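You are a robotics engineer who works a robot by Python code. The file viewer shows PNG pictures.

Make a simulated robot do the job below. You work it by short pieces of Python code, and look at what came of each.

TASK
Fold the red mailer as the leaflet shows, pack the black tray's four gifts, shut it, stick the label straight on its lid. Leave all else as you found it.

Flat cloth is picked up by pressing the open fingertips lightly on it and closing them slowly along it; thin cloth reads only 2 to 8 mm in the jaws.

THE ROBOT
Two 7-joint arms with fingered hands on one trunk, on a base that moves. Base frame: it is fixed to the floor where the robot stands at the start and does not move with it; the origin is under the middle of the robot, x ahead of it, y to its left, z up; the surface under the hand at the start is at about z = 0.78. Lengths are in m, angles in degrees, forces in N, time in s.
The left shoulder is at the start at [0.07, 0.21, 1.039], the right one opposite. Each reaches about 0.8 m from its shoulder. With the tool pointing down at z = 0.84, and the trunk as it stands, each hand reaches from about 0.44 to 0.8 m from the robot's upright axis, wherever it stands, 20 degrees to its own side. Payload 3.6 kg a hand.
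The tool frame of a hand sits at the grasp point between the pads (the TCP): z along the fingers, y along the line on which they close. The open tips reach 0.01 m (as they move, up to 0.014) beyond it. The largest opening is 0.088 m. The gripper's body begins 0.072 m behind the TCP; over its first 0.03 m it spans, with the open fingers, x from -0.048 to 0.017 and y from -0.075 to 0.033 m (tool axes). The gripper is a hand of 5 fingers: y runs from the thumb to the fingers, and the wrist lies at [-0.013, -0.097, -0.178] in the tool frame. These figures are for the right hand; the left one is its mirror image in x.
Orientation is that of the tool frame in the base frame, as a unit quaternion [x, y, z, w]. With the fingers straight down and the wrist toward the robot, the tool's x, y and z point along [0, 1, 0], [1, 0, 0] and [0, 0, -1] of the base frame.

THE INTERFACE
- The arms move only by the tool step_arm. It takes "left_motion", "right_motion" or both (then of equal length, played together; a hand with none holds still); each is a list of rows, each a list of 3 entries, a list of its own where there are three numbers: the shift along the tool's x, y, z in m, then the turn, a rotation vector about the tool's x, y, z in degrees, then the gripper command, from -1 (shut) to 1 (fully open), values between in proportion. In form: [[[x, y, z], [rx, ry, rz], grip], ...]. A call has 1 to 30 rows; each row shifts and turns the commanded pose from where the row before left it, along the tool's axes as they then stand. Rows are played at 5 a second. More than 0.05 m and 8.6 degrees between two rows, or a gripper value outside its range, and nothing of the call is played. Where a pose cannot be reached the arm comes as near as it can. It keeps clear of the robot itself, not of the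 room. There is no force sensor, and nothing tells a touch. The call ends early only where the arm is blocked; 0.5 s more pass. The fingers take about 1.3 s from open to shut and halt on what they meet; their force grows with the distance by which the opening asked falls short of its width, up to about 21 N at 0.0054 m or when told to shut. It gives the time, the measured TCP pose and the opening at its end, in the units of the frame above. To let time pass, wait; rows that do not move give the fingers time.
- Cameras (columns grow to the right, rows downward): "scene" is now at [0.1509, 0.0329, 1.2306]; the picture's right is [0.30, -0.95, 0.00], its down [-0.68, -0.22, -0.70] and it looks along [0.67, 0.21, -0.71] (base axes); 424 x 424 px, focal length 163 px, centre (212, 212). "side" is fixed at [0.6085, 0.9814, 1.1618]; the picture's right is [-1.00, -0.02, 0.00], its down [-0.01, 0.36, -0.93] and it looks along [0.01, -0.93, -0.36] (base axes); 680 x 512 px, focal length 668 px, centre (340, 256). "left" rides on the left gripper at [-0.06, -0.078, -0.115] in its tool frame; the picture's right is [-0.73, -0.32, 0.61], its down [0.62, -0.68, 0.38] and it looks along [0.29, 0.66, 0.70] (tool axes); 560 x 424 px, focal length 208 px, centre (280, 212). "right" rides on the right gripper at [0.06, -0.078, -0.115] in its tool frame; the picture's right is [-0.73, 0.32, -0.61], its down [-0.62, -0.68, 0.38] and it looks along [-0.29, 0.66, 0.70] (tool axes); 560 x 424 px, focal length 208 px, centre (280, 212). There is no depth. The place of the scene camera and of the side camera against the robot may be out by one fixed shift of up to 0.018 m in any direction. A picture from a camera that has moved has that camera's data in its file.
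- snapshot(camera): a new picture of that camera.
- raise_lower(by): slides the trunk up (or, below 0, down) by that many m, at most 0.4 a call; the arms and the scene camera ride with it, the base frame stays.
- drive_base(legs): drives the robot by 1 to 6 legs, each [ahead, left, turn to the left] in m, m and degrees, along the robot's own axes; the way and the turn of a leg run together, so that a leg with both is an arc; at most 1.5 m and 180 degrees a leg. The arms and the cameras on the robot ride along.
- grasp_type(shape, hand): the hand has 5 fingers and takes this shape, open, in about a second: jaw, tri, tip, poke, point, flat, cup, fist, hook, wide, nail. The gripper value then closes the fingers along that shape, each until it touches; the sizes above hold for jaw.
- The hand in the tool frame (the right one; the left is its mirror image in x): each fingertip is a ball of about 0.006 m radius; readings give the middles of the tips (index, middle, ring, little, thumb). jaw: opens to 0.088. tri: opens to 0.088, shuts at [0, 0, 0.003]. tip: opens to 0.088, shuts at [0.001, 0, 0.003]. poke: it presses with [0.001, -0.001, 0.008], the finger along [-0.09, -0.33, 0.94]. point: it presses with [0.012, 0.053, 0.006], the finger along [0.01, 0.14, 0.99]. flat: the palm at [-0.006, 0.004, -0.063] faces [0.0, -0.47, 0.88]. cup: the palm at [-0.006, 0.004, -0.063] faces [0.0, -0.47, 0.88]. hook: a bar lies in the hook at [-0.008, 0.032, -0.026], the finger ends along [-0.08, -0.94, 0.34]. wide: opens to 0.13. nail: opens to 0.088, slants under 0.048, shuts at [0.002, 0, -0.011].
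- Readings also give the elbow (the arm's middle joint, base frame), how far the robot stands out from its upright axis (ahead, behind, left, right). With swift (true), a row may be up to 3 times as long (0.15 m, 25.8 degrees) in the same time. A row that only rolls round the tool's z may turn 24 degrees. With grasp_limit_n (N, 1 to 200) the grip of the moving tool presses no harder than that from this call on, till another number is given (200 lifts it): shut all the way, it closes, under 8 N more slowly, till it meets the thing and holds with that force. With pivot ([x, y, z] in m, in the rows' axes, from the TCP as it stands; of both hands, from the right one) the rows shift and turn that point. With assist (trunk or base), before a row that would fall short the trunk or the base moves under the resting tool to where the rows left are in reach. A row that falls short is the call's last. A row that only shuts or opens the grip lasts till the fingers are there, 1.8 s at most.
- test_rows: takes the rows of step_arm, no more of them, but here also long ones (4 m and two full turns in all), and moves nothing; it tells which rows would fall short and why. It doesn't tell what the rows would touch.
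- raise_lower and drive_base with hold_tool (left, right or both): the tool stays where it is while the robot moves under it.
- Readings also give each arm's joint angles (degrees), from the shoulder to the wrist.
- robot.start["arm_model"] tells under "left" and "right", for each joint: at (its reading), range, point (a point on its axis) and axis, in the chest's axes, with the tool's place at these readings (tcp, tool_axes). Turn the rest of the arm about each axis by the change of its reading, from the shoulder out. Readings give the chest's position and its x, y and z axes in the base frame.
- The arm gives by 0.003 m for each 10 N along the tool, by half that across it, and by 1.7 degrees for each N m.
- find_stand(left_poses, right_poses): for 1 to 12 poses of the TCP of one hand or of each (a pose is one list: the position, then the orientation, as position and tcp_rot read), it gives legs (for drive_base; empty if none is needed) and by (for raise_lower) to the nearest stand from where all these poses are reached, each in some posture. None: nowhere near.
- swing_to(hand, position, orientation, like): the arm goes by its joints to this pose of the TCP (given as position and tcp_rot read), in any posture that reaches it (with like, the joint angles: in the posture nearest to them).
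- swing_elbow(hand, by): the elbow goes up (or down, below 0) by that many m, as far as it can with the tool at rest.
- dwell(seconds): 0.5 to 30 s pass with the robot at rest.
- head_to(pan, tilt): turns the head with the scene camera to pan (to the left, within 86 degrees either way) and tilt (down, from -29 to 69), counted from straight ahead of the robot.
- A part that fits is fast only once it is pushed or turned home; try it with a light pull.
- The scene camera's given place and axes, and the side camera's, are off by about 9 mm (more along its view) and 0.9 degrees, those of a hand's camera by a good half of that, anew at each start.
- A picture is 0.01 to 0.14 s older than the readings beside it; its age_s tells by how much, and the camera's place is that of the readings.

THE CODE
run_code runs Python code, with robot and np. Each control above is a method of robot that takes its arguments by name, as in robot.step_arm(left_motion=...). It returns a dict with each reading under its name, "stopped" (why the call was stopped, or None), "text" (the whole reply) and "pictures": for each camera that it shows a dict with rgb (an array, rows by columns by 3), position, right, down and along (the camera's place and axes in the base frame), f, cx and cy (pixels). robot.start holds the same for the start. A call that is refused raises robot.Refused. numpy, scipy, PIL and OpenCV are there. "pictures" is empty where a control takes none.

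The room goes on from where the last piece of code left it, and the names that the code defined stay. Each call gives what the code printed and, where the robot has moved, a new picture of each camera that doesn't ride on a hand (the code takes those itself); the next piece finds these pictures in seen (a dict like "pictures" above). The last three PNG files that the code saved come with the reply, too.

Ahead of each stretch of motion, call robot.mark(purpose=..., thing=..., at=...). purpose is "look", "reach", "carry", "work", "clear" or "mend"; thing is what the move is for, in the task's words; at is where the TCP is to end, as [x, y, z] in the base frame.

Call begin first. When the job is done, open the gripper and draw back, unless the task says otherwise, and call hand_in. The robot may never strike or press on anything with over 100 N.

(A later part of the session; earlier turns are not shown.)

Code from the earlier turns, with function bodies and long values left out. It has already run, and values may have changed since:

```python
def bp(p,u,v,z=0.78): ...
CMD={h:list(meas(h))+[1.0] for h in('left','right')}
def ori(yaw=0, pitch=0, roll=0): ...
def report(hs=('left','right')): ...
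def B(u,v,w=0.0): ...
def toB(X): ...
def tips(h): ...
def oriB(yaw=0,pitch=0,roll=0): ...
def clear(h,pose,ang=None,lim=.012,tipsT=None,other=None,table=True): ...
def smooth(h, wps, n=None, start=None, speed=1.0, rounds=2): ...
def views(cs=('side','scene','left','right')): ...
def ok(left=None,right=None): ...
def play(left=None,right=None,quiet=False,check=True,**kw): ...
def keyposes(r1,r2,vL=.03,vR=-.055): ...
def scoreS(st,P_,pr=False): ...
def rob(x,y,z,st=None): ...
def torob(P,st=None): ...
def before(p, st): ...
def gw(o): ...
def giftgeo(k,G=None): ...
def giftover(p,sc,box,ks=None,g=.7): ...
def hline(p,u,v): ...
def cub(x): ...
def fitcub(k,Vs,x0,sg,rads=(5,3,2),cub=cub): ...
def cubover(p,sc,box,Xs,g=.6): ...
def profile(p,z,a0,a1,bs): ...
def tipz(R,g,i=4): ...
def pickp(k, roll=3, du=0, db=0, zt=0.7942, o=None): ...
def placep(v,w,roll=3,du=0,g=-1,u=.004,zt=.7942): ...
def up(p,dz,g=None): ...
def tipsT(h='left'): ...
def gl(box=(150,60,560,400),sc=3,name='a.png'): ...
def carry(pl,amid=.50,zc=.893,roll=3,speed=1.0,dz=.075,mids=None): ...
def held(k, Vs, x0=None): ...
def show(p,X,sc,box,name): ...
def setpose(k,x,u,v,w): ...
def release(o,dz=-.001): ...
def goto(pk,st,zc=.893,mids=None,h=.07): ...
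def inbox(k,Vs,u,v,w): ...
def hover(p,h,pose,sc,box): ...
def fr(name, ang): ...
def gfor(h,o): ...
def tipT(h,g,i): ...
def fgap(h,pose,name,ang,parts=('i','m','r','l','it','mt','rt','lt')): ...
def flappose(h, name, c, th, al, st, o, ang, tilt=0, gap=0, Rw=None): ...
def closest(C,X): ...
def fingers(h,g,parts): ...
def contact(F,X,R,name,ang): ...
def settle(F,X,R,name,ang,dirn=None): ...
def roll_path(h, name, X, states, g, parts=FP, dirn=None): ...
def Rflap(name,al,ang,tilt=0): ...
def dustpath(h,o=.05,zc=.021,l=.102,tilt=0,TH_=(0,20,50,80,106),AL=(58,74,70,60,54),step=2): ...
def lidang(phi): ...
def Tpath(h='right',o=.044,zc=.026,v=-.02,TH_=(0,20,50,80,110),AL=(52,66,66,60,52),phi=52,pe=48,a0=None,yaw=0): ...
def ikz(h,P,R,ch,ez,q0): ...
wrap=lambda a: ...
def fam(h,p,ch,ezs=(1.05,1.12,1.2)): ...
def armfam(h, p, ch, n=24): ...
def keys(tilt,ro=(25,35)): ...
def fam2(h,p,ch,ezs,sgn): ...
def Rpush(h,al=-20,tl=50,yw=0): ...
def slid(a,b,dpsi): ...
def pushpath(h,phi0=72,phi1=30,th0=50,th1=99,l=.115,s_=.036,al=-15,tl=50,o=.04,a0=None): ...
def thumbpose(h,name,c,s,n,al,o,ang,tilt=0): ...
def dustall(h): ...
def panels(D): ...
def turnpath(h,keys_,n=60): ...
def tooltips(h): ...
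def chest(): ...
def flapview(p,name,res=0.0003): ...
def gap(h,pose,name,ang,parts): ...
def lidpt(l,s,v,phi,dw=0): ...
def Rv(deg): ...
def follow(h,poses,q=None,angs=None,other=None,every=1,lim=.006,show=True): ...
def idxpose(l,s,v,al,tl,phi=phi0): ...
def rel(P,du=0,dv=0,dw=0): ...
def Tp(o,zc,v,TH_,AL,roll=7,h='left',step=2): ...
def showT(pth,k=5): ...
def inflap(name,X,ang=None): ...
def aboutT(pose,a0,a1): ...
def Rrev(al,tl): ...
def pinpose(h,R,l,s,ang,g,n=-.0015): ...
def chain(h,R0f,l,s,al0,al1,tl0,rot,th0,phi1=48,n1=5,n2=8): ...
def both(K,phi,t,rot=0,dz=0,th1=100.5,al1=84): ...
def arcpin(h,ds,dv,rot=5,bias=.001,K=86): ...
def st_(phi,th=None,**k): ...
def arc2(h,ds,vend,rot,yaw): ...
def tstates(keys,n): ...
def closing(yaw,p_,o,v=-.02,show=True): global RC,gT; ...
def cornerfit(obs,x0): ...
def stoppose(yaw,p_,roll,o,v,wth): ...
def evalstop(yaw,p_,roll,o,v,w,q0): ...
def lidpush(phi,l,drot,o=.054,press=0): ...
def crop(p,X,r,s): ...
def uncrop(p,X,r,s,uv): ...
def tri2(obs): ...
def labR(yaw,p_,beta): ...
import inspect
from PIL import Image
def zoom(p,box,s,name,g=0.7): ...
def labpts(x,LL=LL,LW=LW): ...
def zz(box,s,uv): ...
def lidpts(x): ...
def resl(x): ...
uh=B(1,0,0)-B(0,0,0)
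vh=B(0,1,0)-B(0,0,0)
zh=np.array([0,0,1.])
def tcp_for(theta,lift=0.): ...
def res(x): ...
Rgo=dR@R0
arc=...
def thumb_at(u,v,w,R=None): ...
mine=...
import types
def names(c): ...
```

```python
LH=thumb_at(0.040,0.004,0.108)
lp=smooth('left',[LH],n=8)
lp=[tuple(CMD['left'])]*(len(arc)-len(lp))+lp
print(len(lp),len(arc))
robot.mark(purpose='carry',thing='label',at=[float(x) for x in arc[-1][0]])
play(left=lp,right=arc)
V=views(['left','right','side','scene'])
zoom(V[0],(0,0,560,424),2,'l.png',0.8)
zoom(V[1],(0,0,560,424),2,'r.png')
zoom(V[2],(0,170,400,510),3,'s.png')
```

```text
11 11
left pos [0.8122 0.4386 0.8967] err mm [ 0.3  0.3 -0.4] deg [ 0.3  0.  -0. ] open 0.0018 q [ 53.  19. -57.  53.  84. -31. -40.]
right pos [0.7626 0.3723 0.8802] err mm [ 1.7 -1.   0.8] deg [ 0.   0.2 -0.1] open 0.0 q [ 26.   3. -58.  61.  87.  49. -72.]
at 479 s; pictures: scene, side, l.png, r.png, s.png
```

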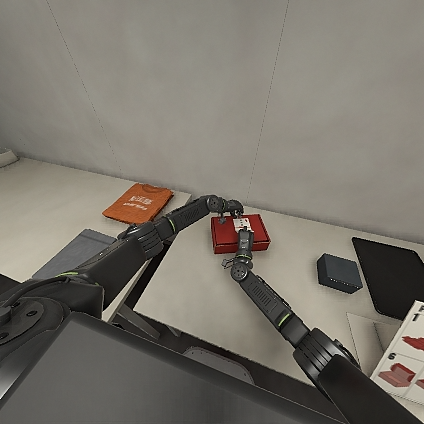

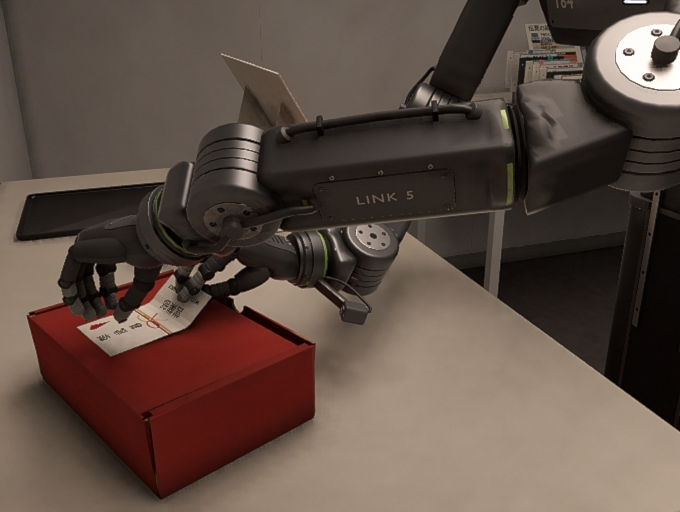

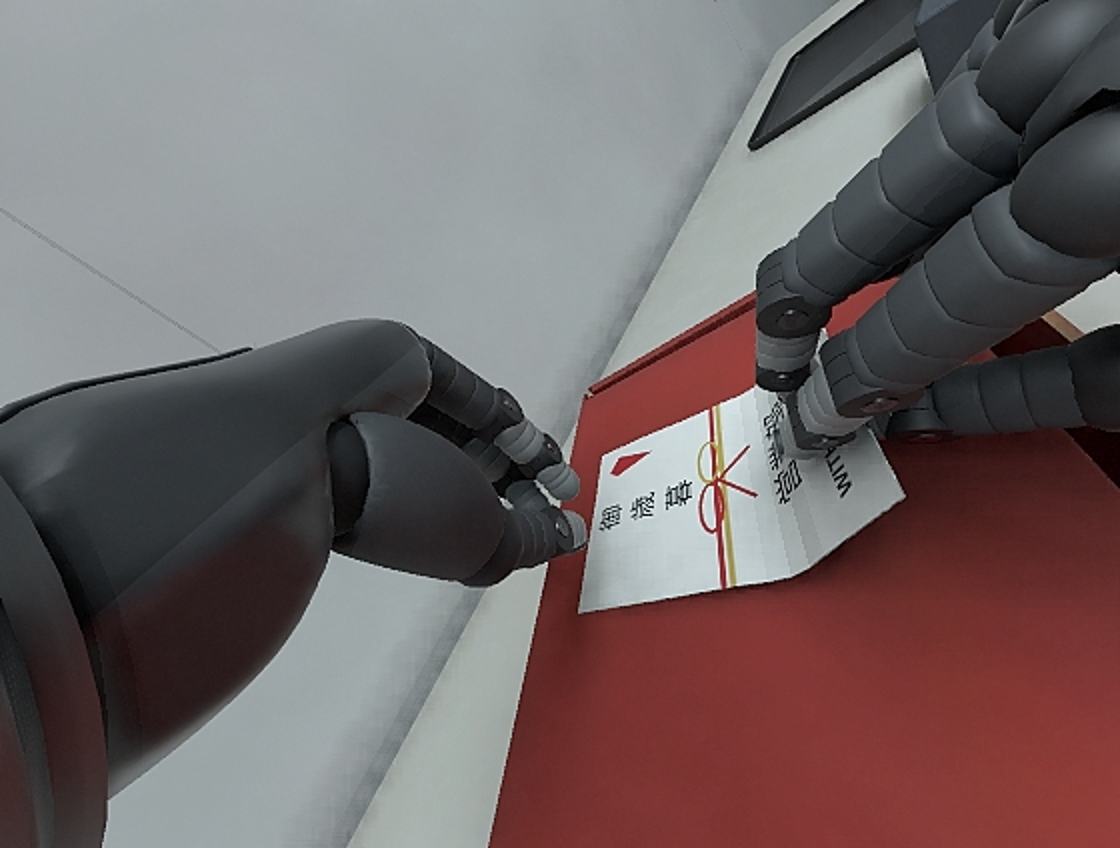

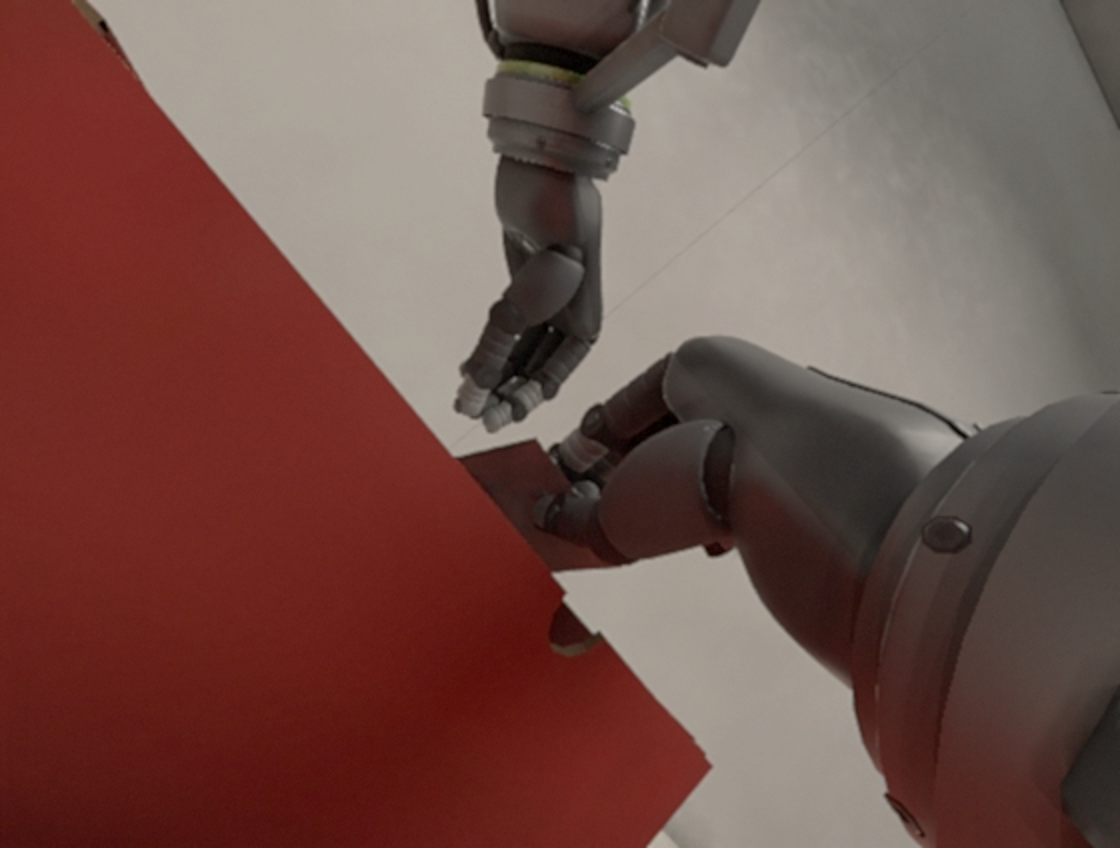

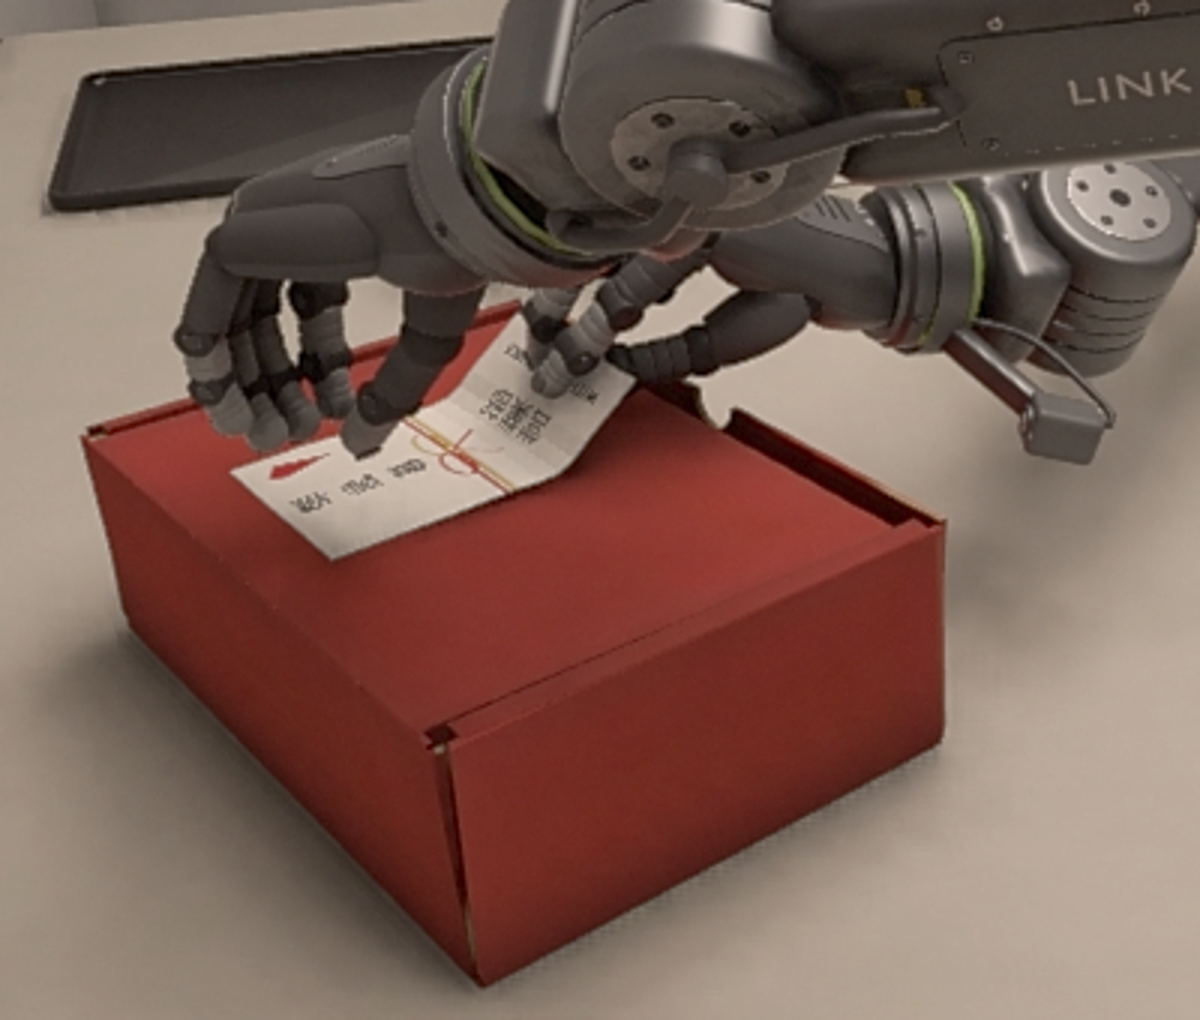

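```python
def onlid(p,uv,z=0.8605): return toB(bp(p,uv[0],uv[1],z))[:2]
def ang2(a_,b_): d=b_-a_; return np.degrees(np.arctan2(d[1],d[0]))
# left camera
L3=onlid(V[0],(579/2,613/2)); R3=onlid(V[0],(602/2,455/2)); E1=onlid(V[0],(489/2,847/2)); E2=onlid(V[0],(585/2,398/2)); L1=onlid(V[0],(790/2,578/2),0.8635)
print('left',L3,R3,L1,E1,E2,'far edge',ang2(R3,L3),'back edge',ang2(E2,E1),'side',ang2(L1,L3))
L3=onlid(V[2],zz((0,170),3,(332,560))); R3=onlid(V[2],zz((0,170),3,(231,469))); E1=onlid(V[2],zz((0,170),3,(422,734))); E2=onlid(V[2],zz((0,170),3,(97,441)));L1=onlid(V[2],zz((0,170),3,(566,472)),0.8635)
print('side',L3,R3,L1,E1,E2,'far edge',ang2(R3,L3),'back edge',ang2(E2,E1),'side',ang2(L1,L3))
import cv2
def orth(p,name,s=4000):
    us=np.arange(0.11,-0.11,-1/s); vs=np.arange(0.14,-0.14,-1/s)
    UU,VV=np.meshgrid(us,vs,indexing='ij')
    X=B(0,0,0.077)[None,None]+UU[...,None]*uh+VV[...,None]*vh-p['position']
    z=X@p['along']; mx=(X@p['right'])/z*p['f']+p['cx']-0.5; my=(X@p['down'])/z*p['f']+p['cy']-0.5
    im=cv2.remap((255*(p['rgb']/255.)**0.75).astype(np.uint8),mx.astype(np.float32),my.astype(np.float32),cv2.INTER_CUBIC)
    Image.fromarray(im).save(name); return im
_=orth(V[0],'l.png'); _=orth(V[2],'s.png')
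```

```text
left [0.06287714 0.01559731] [ 0.06258421 -0.06351169] [-0.01519189  0.01703256] [0.08652609 0.08207799] [ 0.08477751 -0.1218315 ] far edge 89.78783601088604 back edge 89.50868519180395 side -1.0532277598758513
side [0.06024549 0.01516337] [ 0.05793224 -0.0640076 ] [-0.0177847  0.019017 ] [0.08310852 0.1160502 ] [ 0.08240959 -0.11551196] far edge 88.32638475586299 back edge 89.82706340358384 side -2.827335675910019
at 479 s; pictures: l.png, s.png
```

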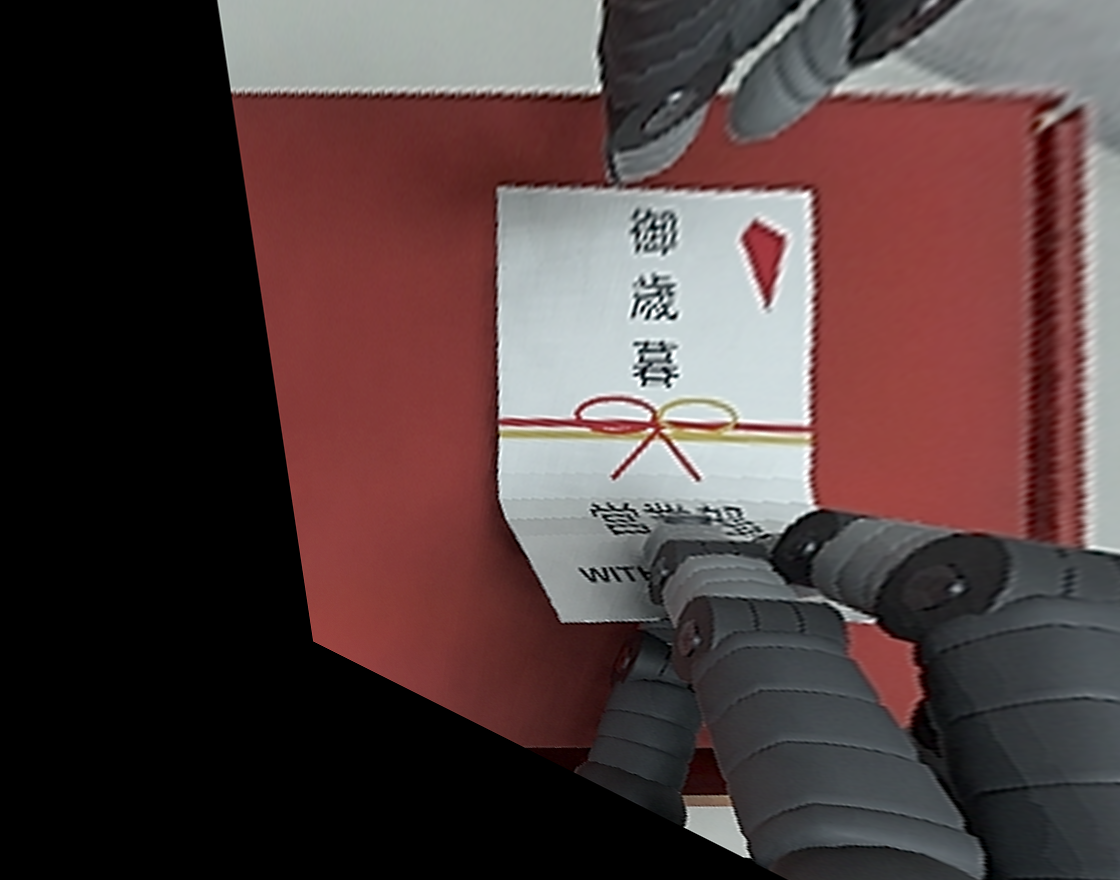

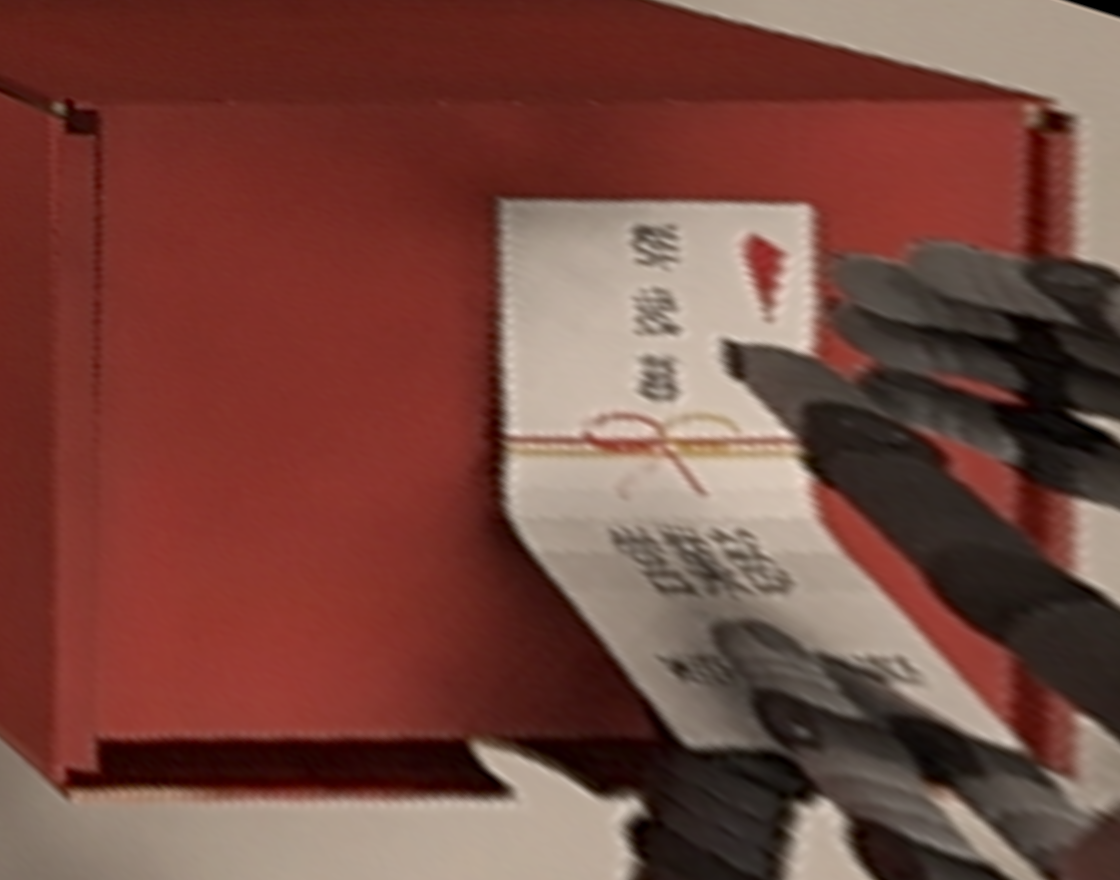

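```python
PR=thumb_at(0.040,-0.016,0.080)
lp=[thumb_at(0.040,-0.006,0.100),thumb_at(0.040,-0.014,0.091),thumb_at(0.040,-0.016,0.085),thumb_at(0.040,-0.016,0.082),PR,PR]
robot.mark(purpose='work',thing='label',at=[float(x) for x in PR[0]])
play(left=lp)
print(np.round([toB(t) for t in tips('left')],4)); print(np.round([toB(t) for t in tips('right')],4))
V=views(['left','right','side','scene'])
zoom(V[0],(0,0,560,424),2,'l.png',0.8)
zoom(V[2],(0,170,400,510),3,'s.png')
print([round(gfor('right',o),3) for o in (0.008,0.012,0.02)])
```

```text
left pos [0.8252 0.4247 0.8701] err mm [-0.5  0.9  1. ] deg [ 0.1  0.1 -0.2] open 0.0057 q [ 53.  11. -54.  40.  89. -30. -53.]
[[ 0.041  -0.0312  0.0866]
 [ 0.0542 -0.0253  0.0875]
 [ 0.0661 -0.0202  0.0884]
 [ 0.078  -0.0133  0.0992]
 [ 0.0408 -0.0165  0.0839]]
[[-0.0315 -0.0093  0.096 ]
 [-0.0379 -0.0243  0.0998]
 [-0.0915 -0.0151  0.1229]
 [-0.0988 -0.0232  0.1255]
 [-0.04   -0.0173  0.092 ]]
[-0.818, -0.727, -0.545]
at 480 s; pictures: scene, side, l.png, s.png
```

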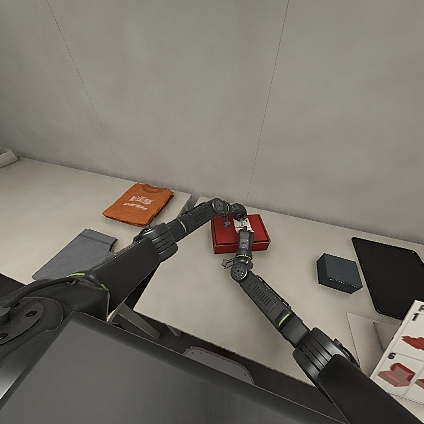

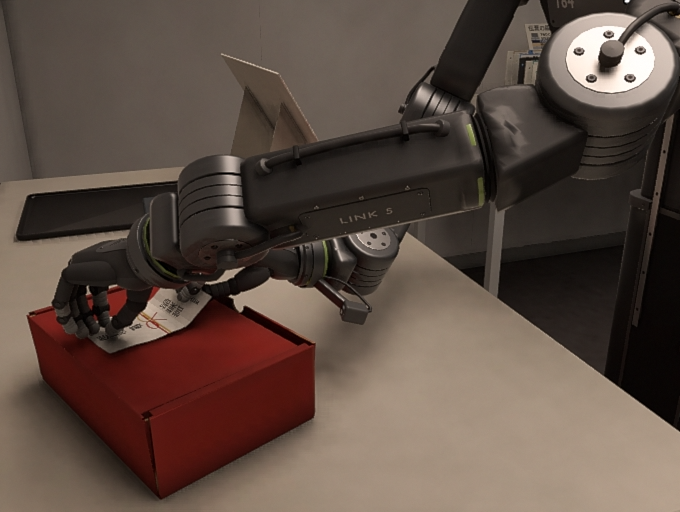

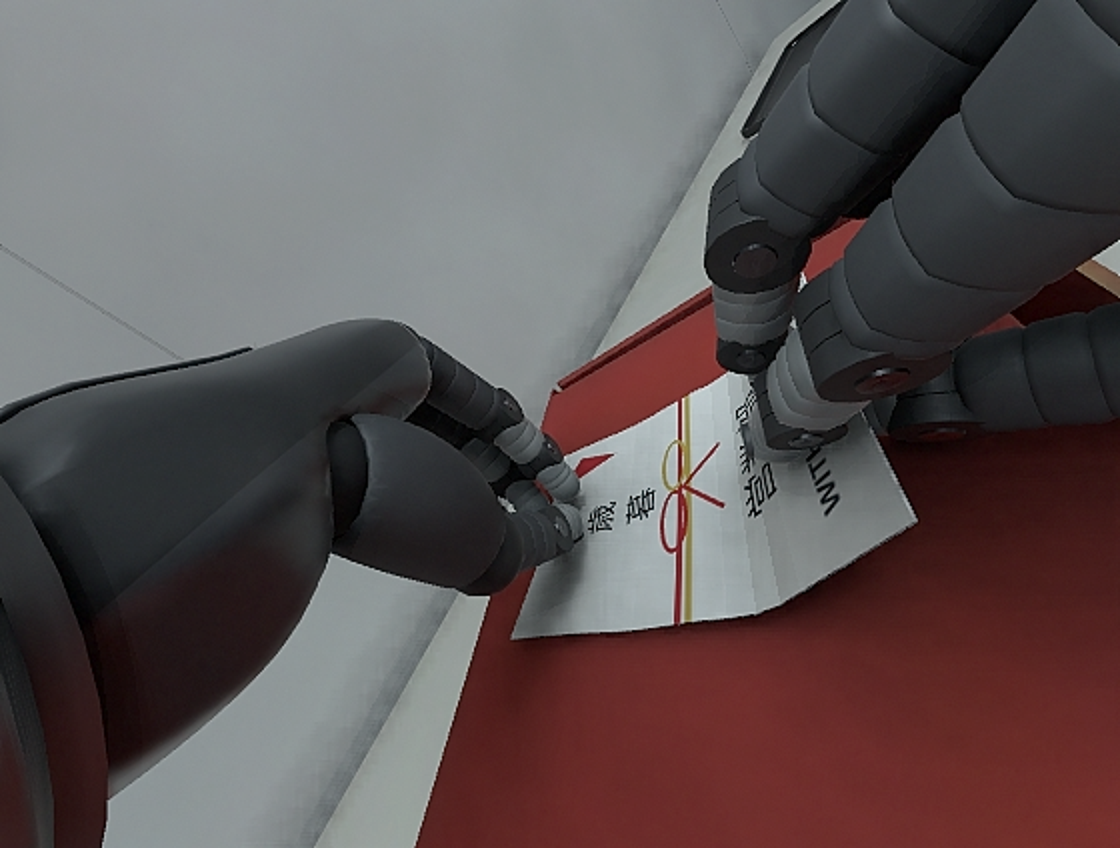

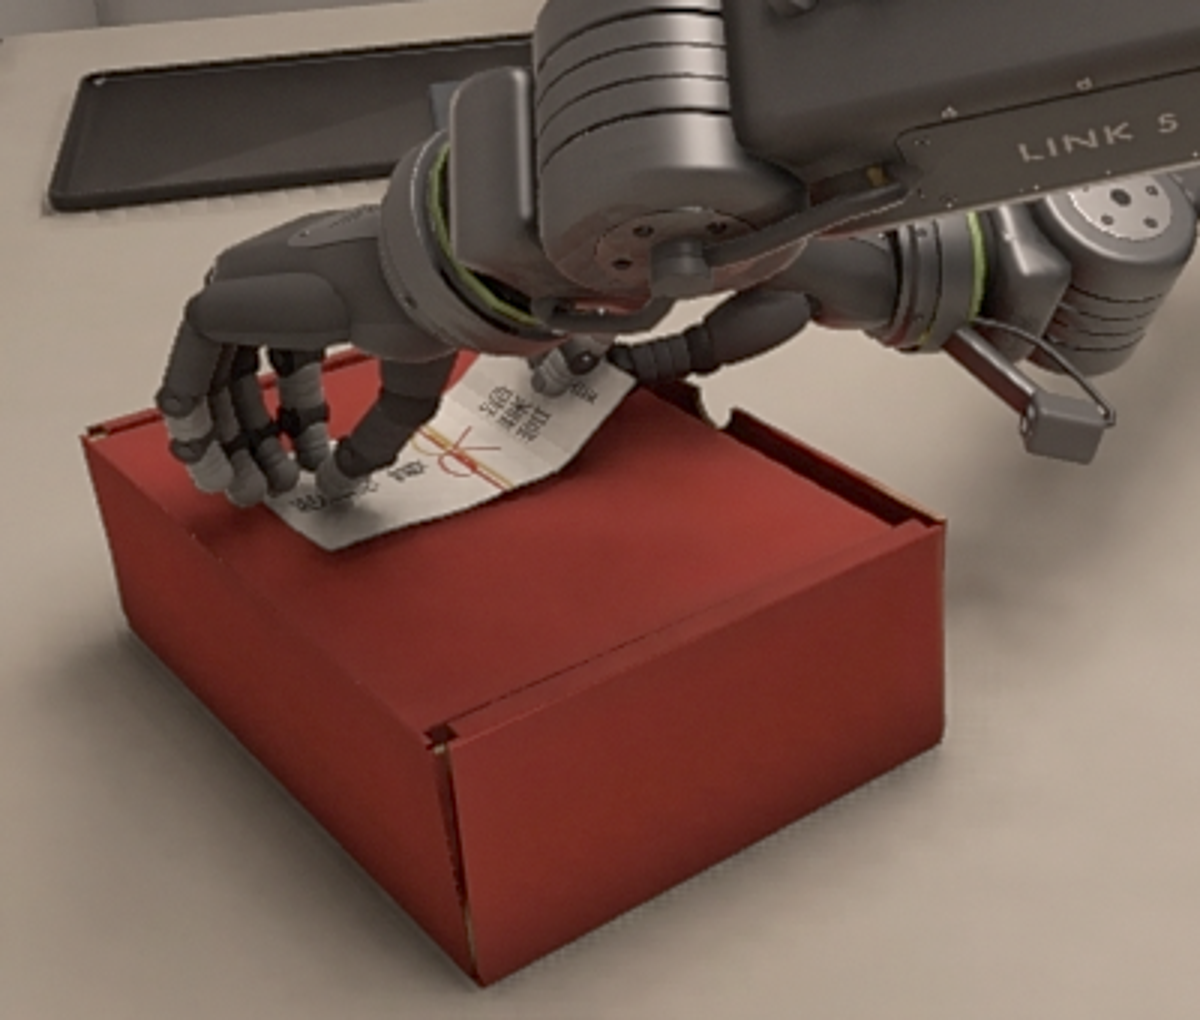

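```python
def t2(a_,b_):
    r=tri2([(V[0],a_),(V[2],b_)])
    return r
for nm,a_,b_ in [('L3',(511/2,639/2),zz((0,170),3,(332,551))),('band',(678/2,624/2),zz((0,170),3,(507,490))),('L1',(762/2,614/2),zz((0,170),3,(562,472))),('L0',(918/2,521/2),zz((0,170),3,(637,380))),('lidBR',(553/2,394/2),zz((0,170),3,(97,441)))]:
    r=t2(a_,b_); X=r[0] if isinstance(r,tuple) else r
    print(nm,np.round(toB(X),4), r[1] if isinstance(r,tuple) else '')
_=orth(V[0],'l.png'); zoom(V[2],(50,270,220,370),7,'s.png'); zoom(V[0],(235,170,470,335),5,'r.png')
```

```text
L3 [0.0603 0.0149 0.0809] [ 0.53585322  0.55474119 -0.770672   -0.86558225]
band [0.0024 0.0159 0.0802] [ 0.26046434  0.21896679 -0.65337301 -0.46563845]
L1 [-0.0167  0.016   0.0801] [ 0.436829    0.32361186 -1.37719048 -0.75987504]
L0 [-0.0475  0.0162  0.1025] [ 0.15260118  0.09338411 -0.81635351 -0.30909423]
lidBR [ 0.0817 -0.1186  0.0765] [ 0.53204366  0.75769513 -0.27949649 -0.78074263]
at 480 s; pictures: l.png, s.png, r.png
```

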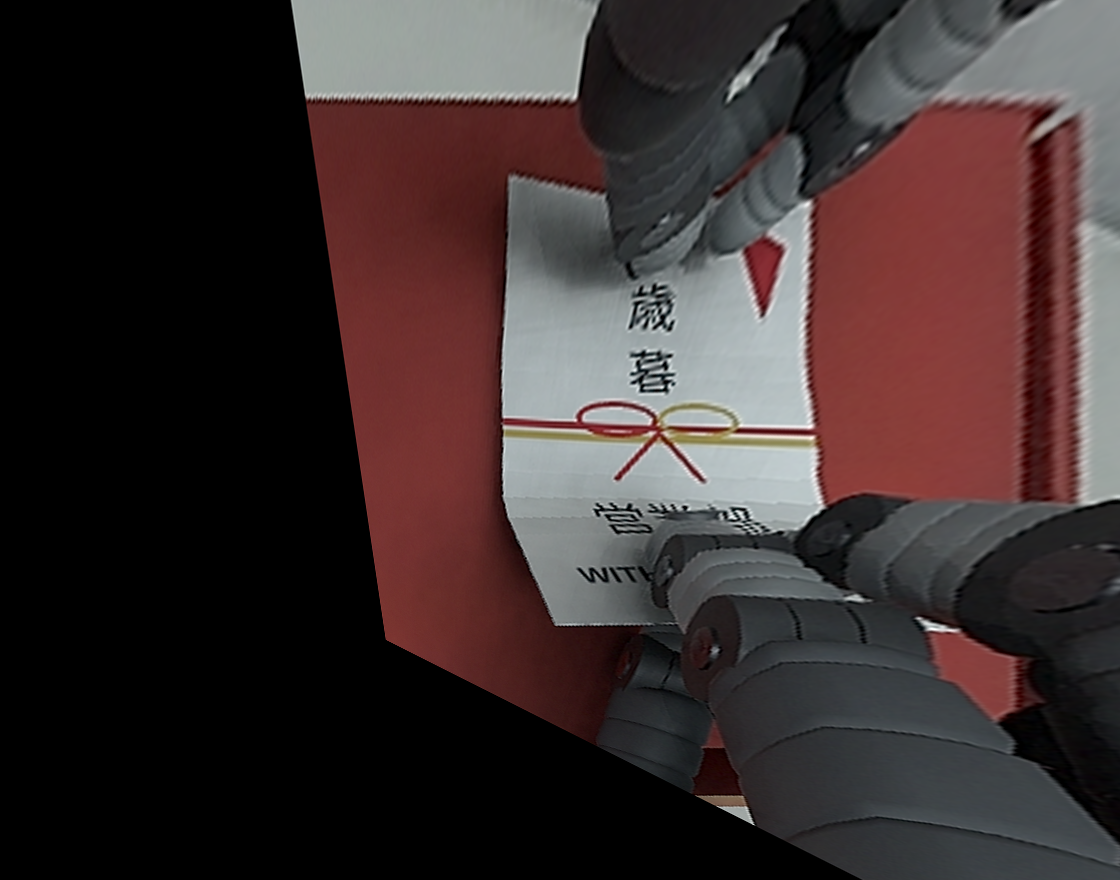

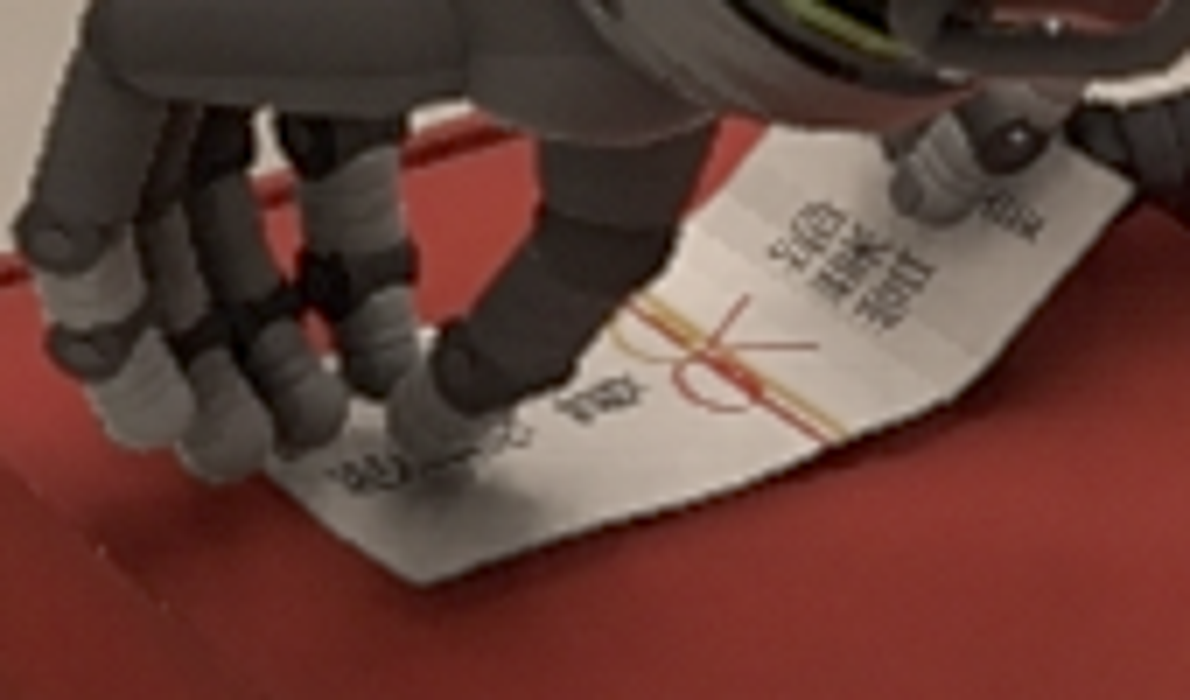

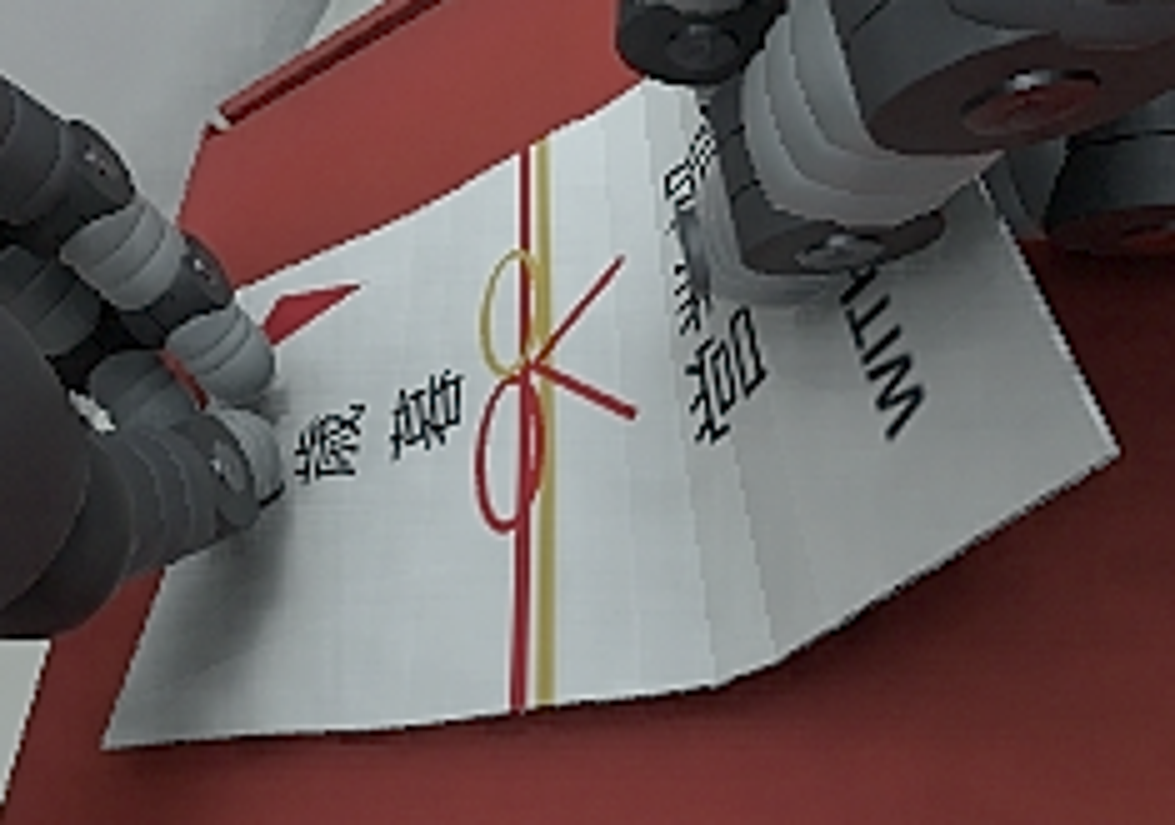

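```python
c=tuple(CMD['right']); g1=gfor('right',0.009); g2=gfor('right',0.016)
def rr(du,dv,dw,g): return (c[0]+uh*du+vh*dv+zh*dw,c[1],g)
rp=[rr(0,0,0.001,g1),rr(-0.003,0,0.001,g1),rr(-0.010,0,0.001,g1),rr(-0.020,0,0.001,g2),rr(-0.032,0,0.002,g2),rr(-0.045,-0.002,0.006,g2),rr(-0.058,-0.012,0.014,g2),rr(-0.070,-0.030,0.024,g2),rr(-0.078,-0.050,0.032,g2)]
r=follow('right',rp,every=4)
robot.mark(purpose='clear',thing='label',at=[float(x) for x in rp[-1][0]])
play(right=rp)
V=views(['left','right','side','scene'])
zoom(V[0],(0,0,560,424),2,'l.png',0.8)
zoom(V[1],(0,0,560,424),2,'r.png',0.8)
zoom(V[2],(0,170,400,510),3,'s.png')
```

```text
0 [-0.039 -0.014  0.097] [ 26   3 -58  60  87  49 -71]  {} 
4 [-0.071 -0.014  0.098] [ 21   7 -58  70  88  50 -76]  {} 
8 [-0.117 -0.064  0.128] [ 15  20 -54  89  94  47 -83]  {} 
right pos [0.7415 0.2812 0.9133] err mm [ 2.6 -2.   1.9] deg [ 0.2  0.1 -0.3] open 0.017 q [ 16.  20. -55.  89.  96.  48. -83.]
at 483 s; pictures: scene, side, l.png, r.png, s.png
```

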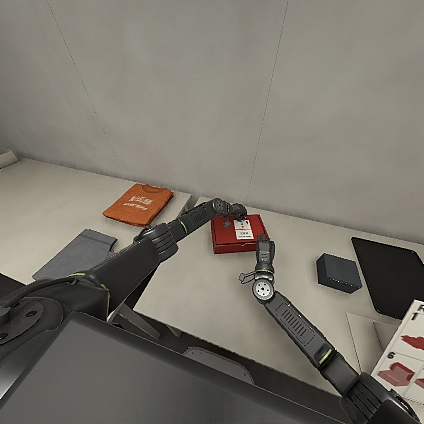

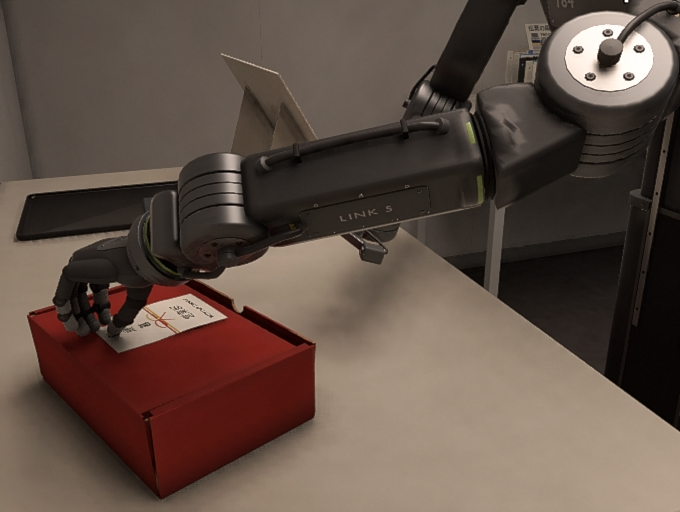

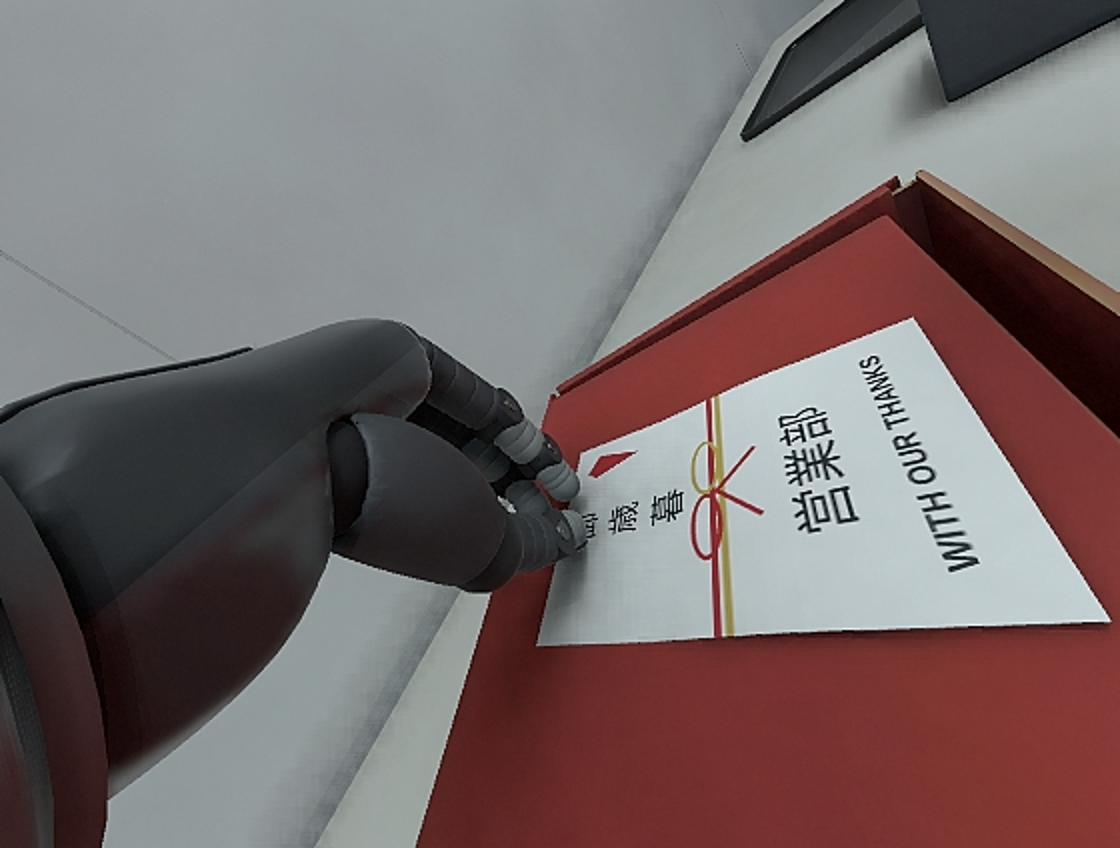

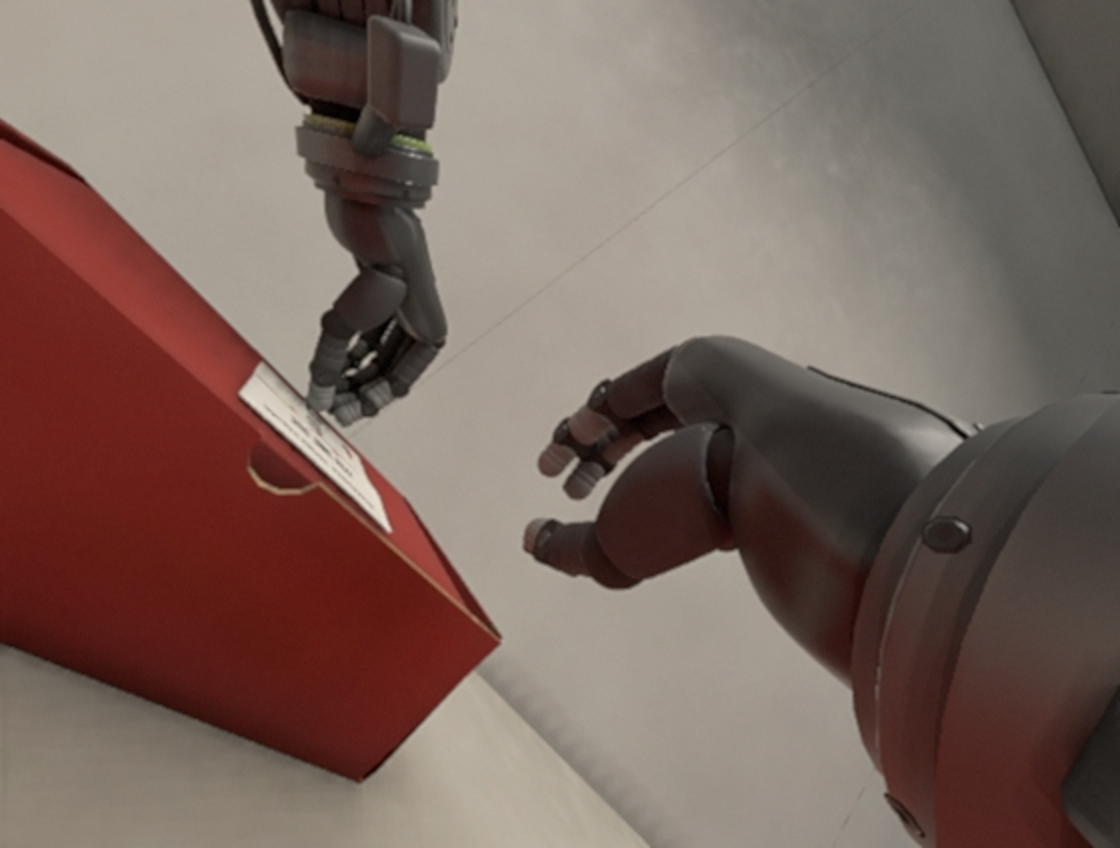

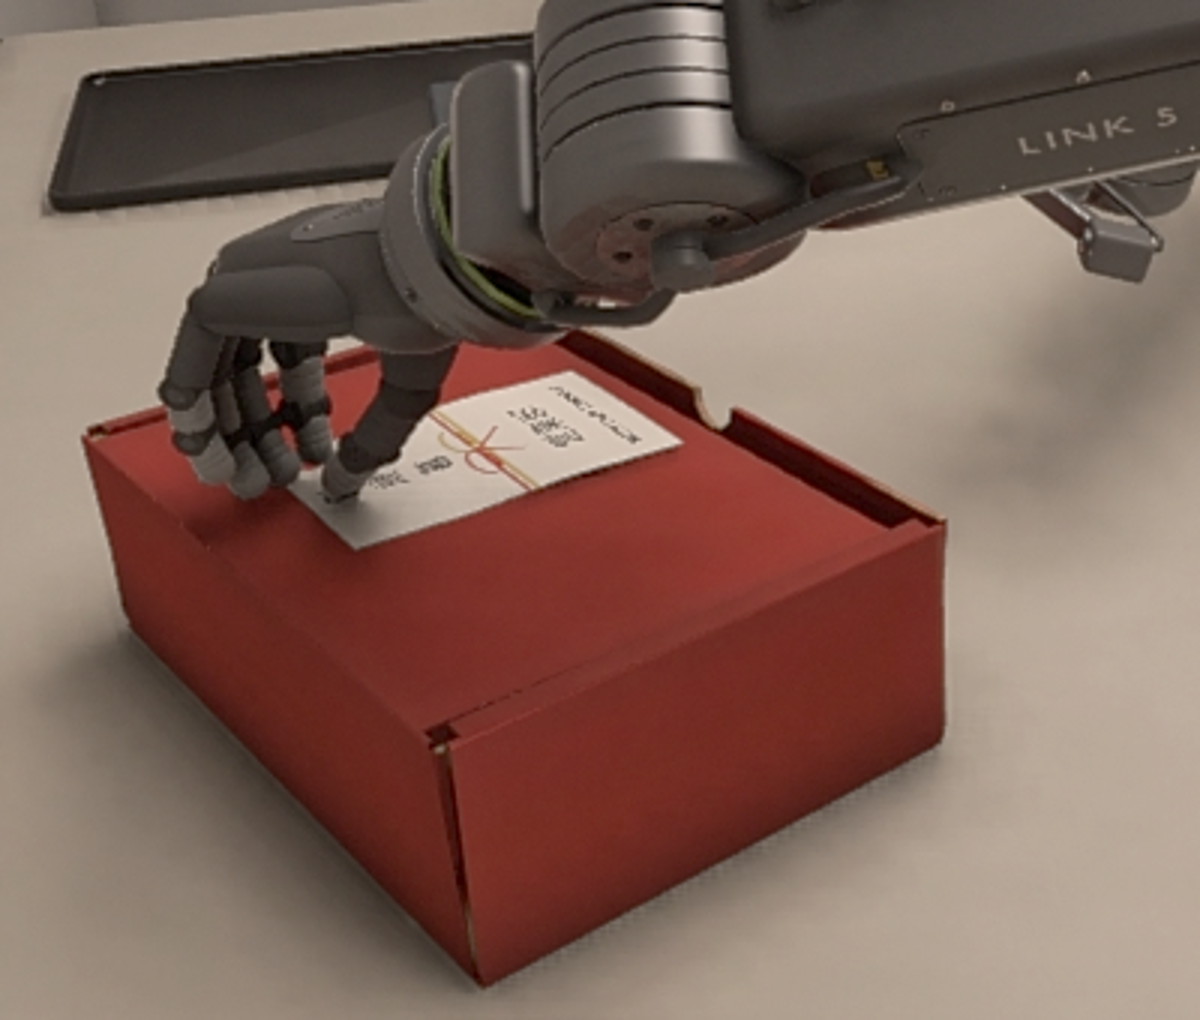

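```python
_=orth(V[0],'l.png'); _=orth(V[2],'s.png')
for nm,a_,b_ in [('L3',(537/2,646/2),zz((0,170),3,(357,550))),('band',(717/2,637/2),zz((0,170),3,(531,492))),('L0',(1111/2,623/2),zz((0,170),3,(683,443))),('R0',(914/2,318/2),zz((0,170),3,(572,372))),('Rband',(709/2,399/2),zz((0,170),3,(428,414))),('lidBR',(551/2,397/2),zz((0,170),3,(97,441)))]:
    r=t2(a_,b_); print(nm,np.round(toB(r[0]),4), np.round(r[1],1))
print(np.round([toB(t) for t in tips('left')],4)); report('left')
print(chest())
```

```text
L3 [0.0521 0.014  0.0772] [ 0.3  0.3 -0.4 -0.5]
band [-0.0057  0.0159  0.0765] [ 0.3  0.2 -0.8 -0.5]
L0 [-0.0625  0.018   0.0746] [ 0.1  0.  -0.4 -0. ]
R0 [-0.0662 -0.0588  0.0745] [ 0.1  0.1 -0.2 -0.2]
Rband [-0.0097 -0.0605  0.0765] [ 0.4  0.5 -0.6 -0.8]
lidBR [ 0.0817 -0.1186  0.0771] [ 0.9  1.2 -0.5 -1.3]
[[ 0.0402 -0.0336  0.088 ]
 [ 0.0533 -0.0277  0.0889]
 [ 0.0653 -0.0226  0.0897]
 [ 0.0772 -0.0156  0.1005]
 [ 0.0398 -0.0173  0.0833]]
Traceback (most recent call last):
  File "code367", line 4, in <module>
    print(np.round([toB(t) for t in tips('left')],4)); report('left')
                                                       ~~~~~~^^^^^^^^
  File "code6", line 21, in report
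    p,R=meas(h);print(h,'pos',p.round(4),'err mm',((p-CMD[h][0])*1000).round(1),'deg',np.degrees(Rot.from_matrix(R@CMD[h][1].T).as_rotvec()).round(1),'open',S[h+'_opening'],'q',np.round(S[h+'_joint angles']))
        ~~~~^^^
  File "code4", line 10, in meas
    def meas(h): return np.array(S[h+'_position'],float),Rot.from_quat(S[h+'_tcp_rot']).as_matrix()
                                 ~^^^^^^^^^^^^^^^
KeyError: 'l_position'
at 483 s; pictures: l.png, s.png
```

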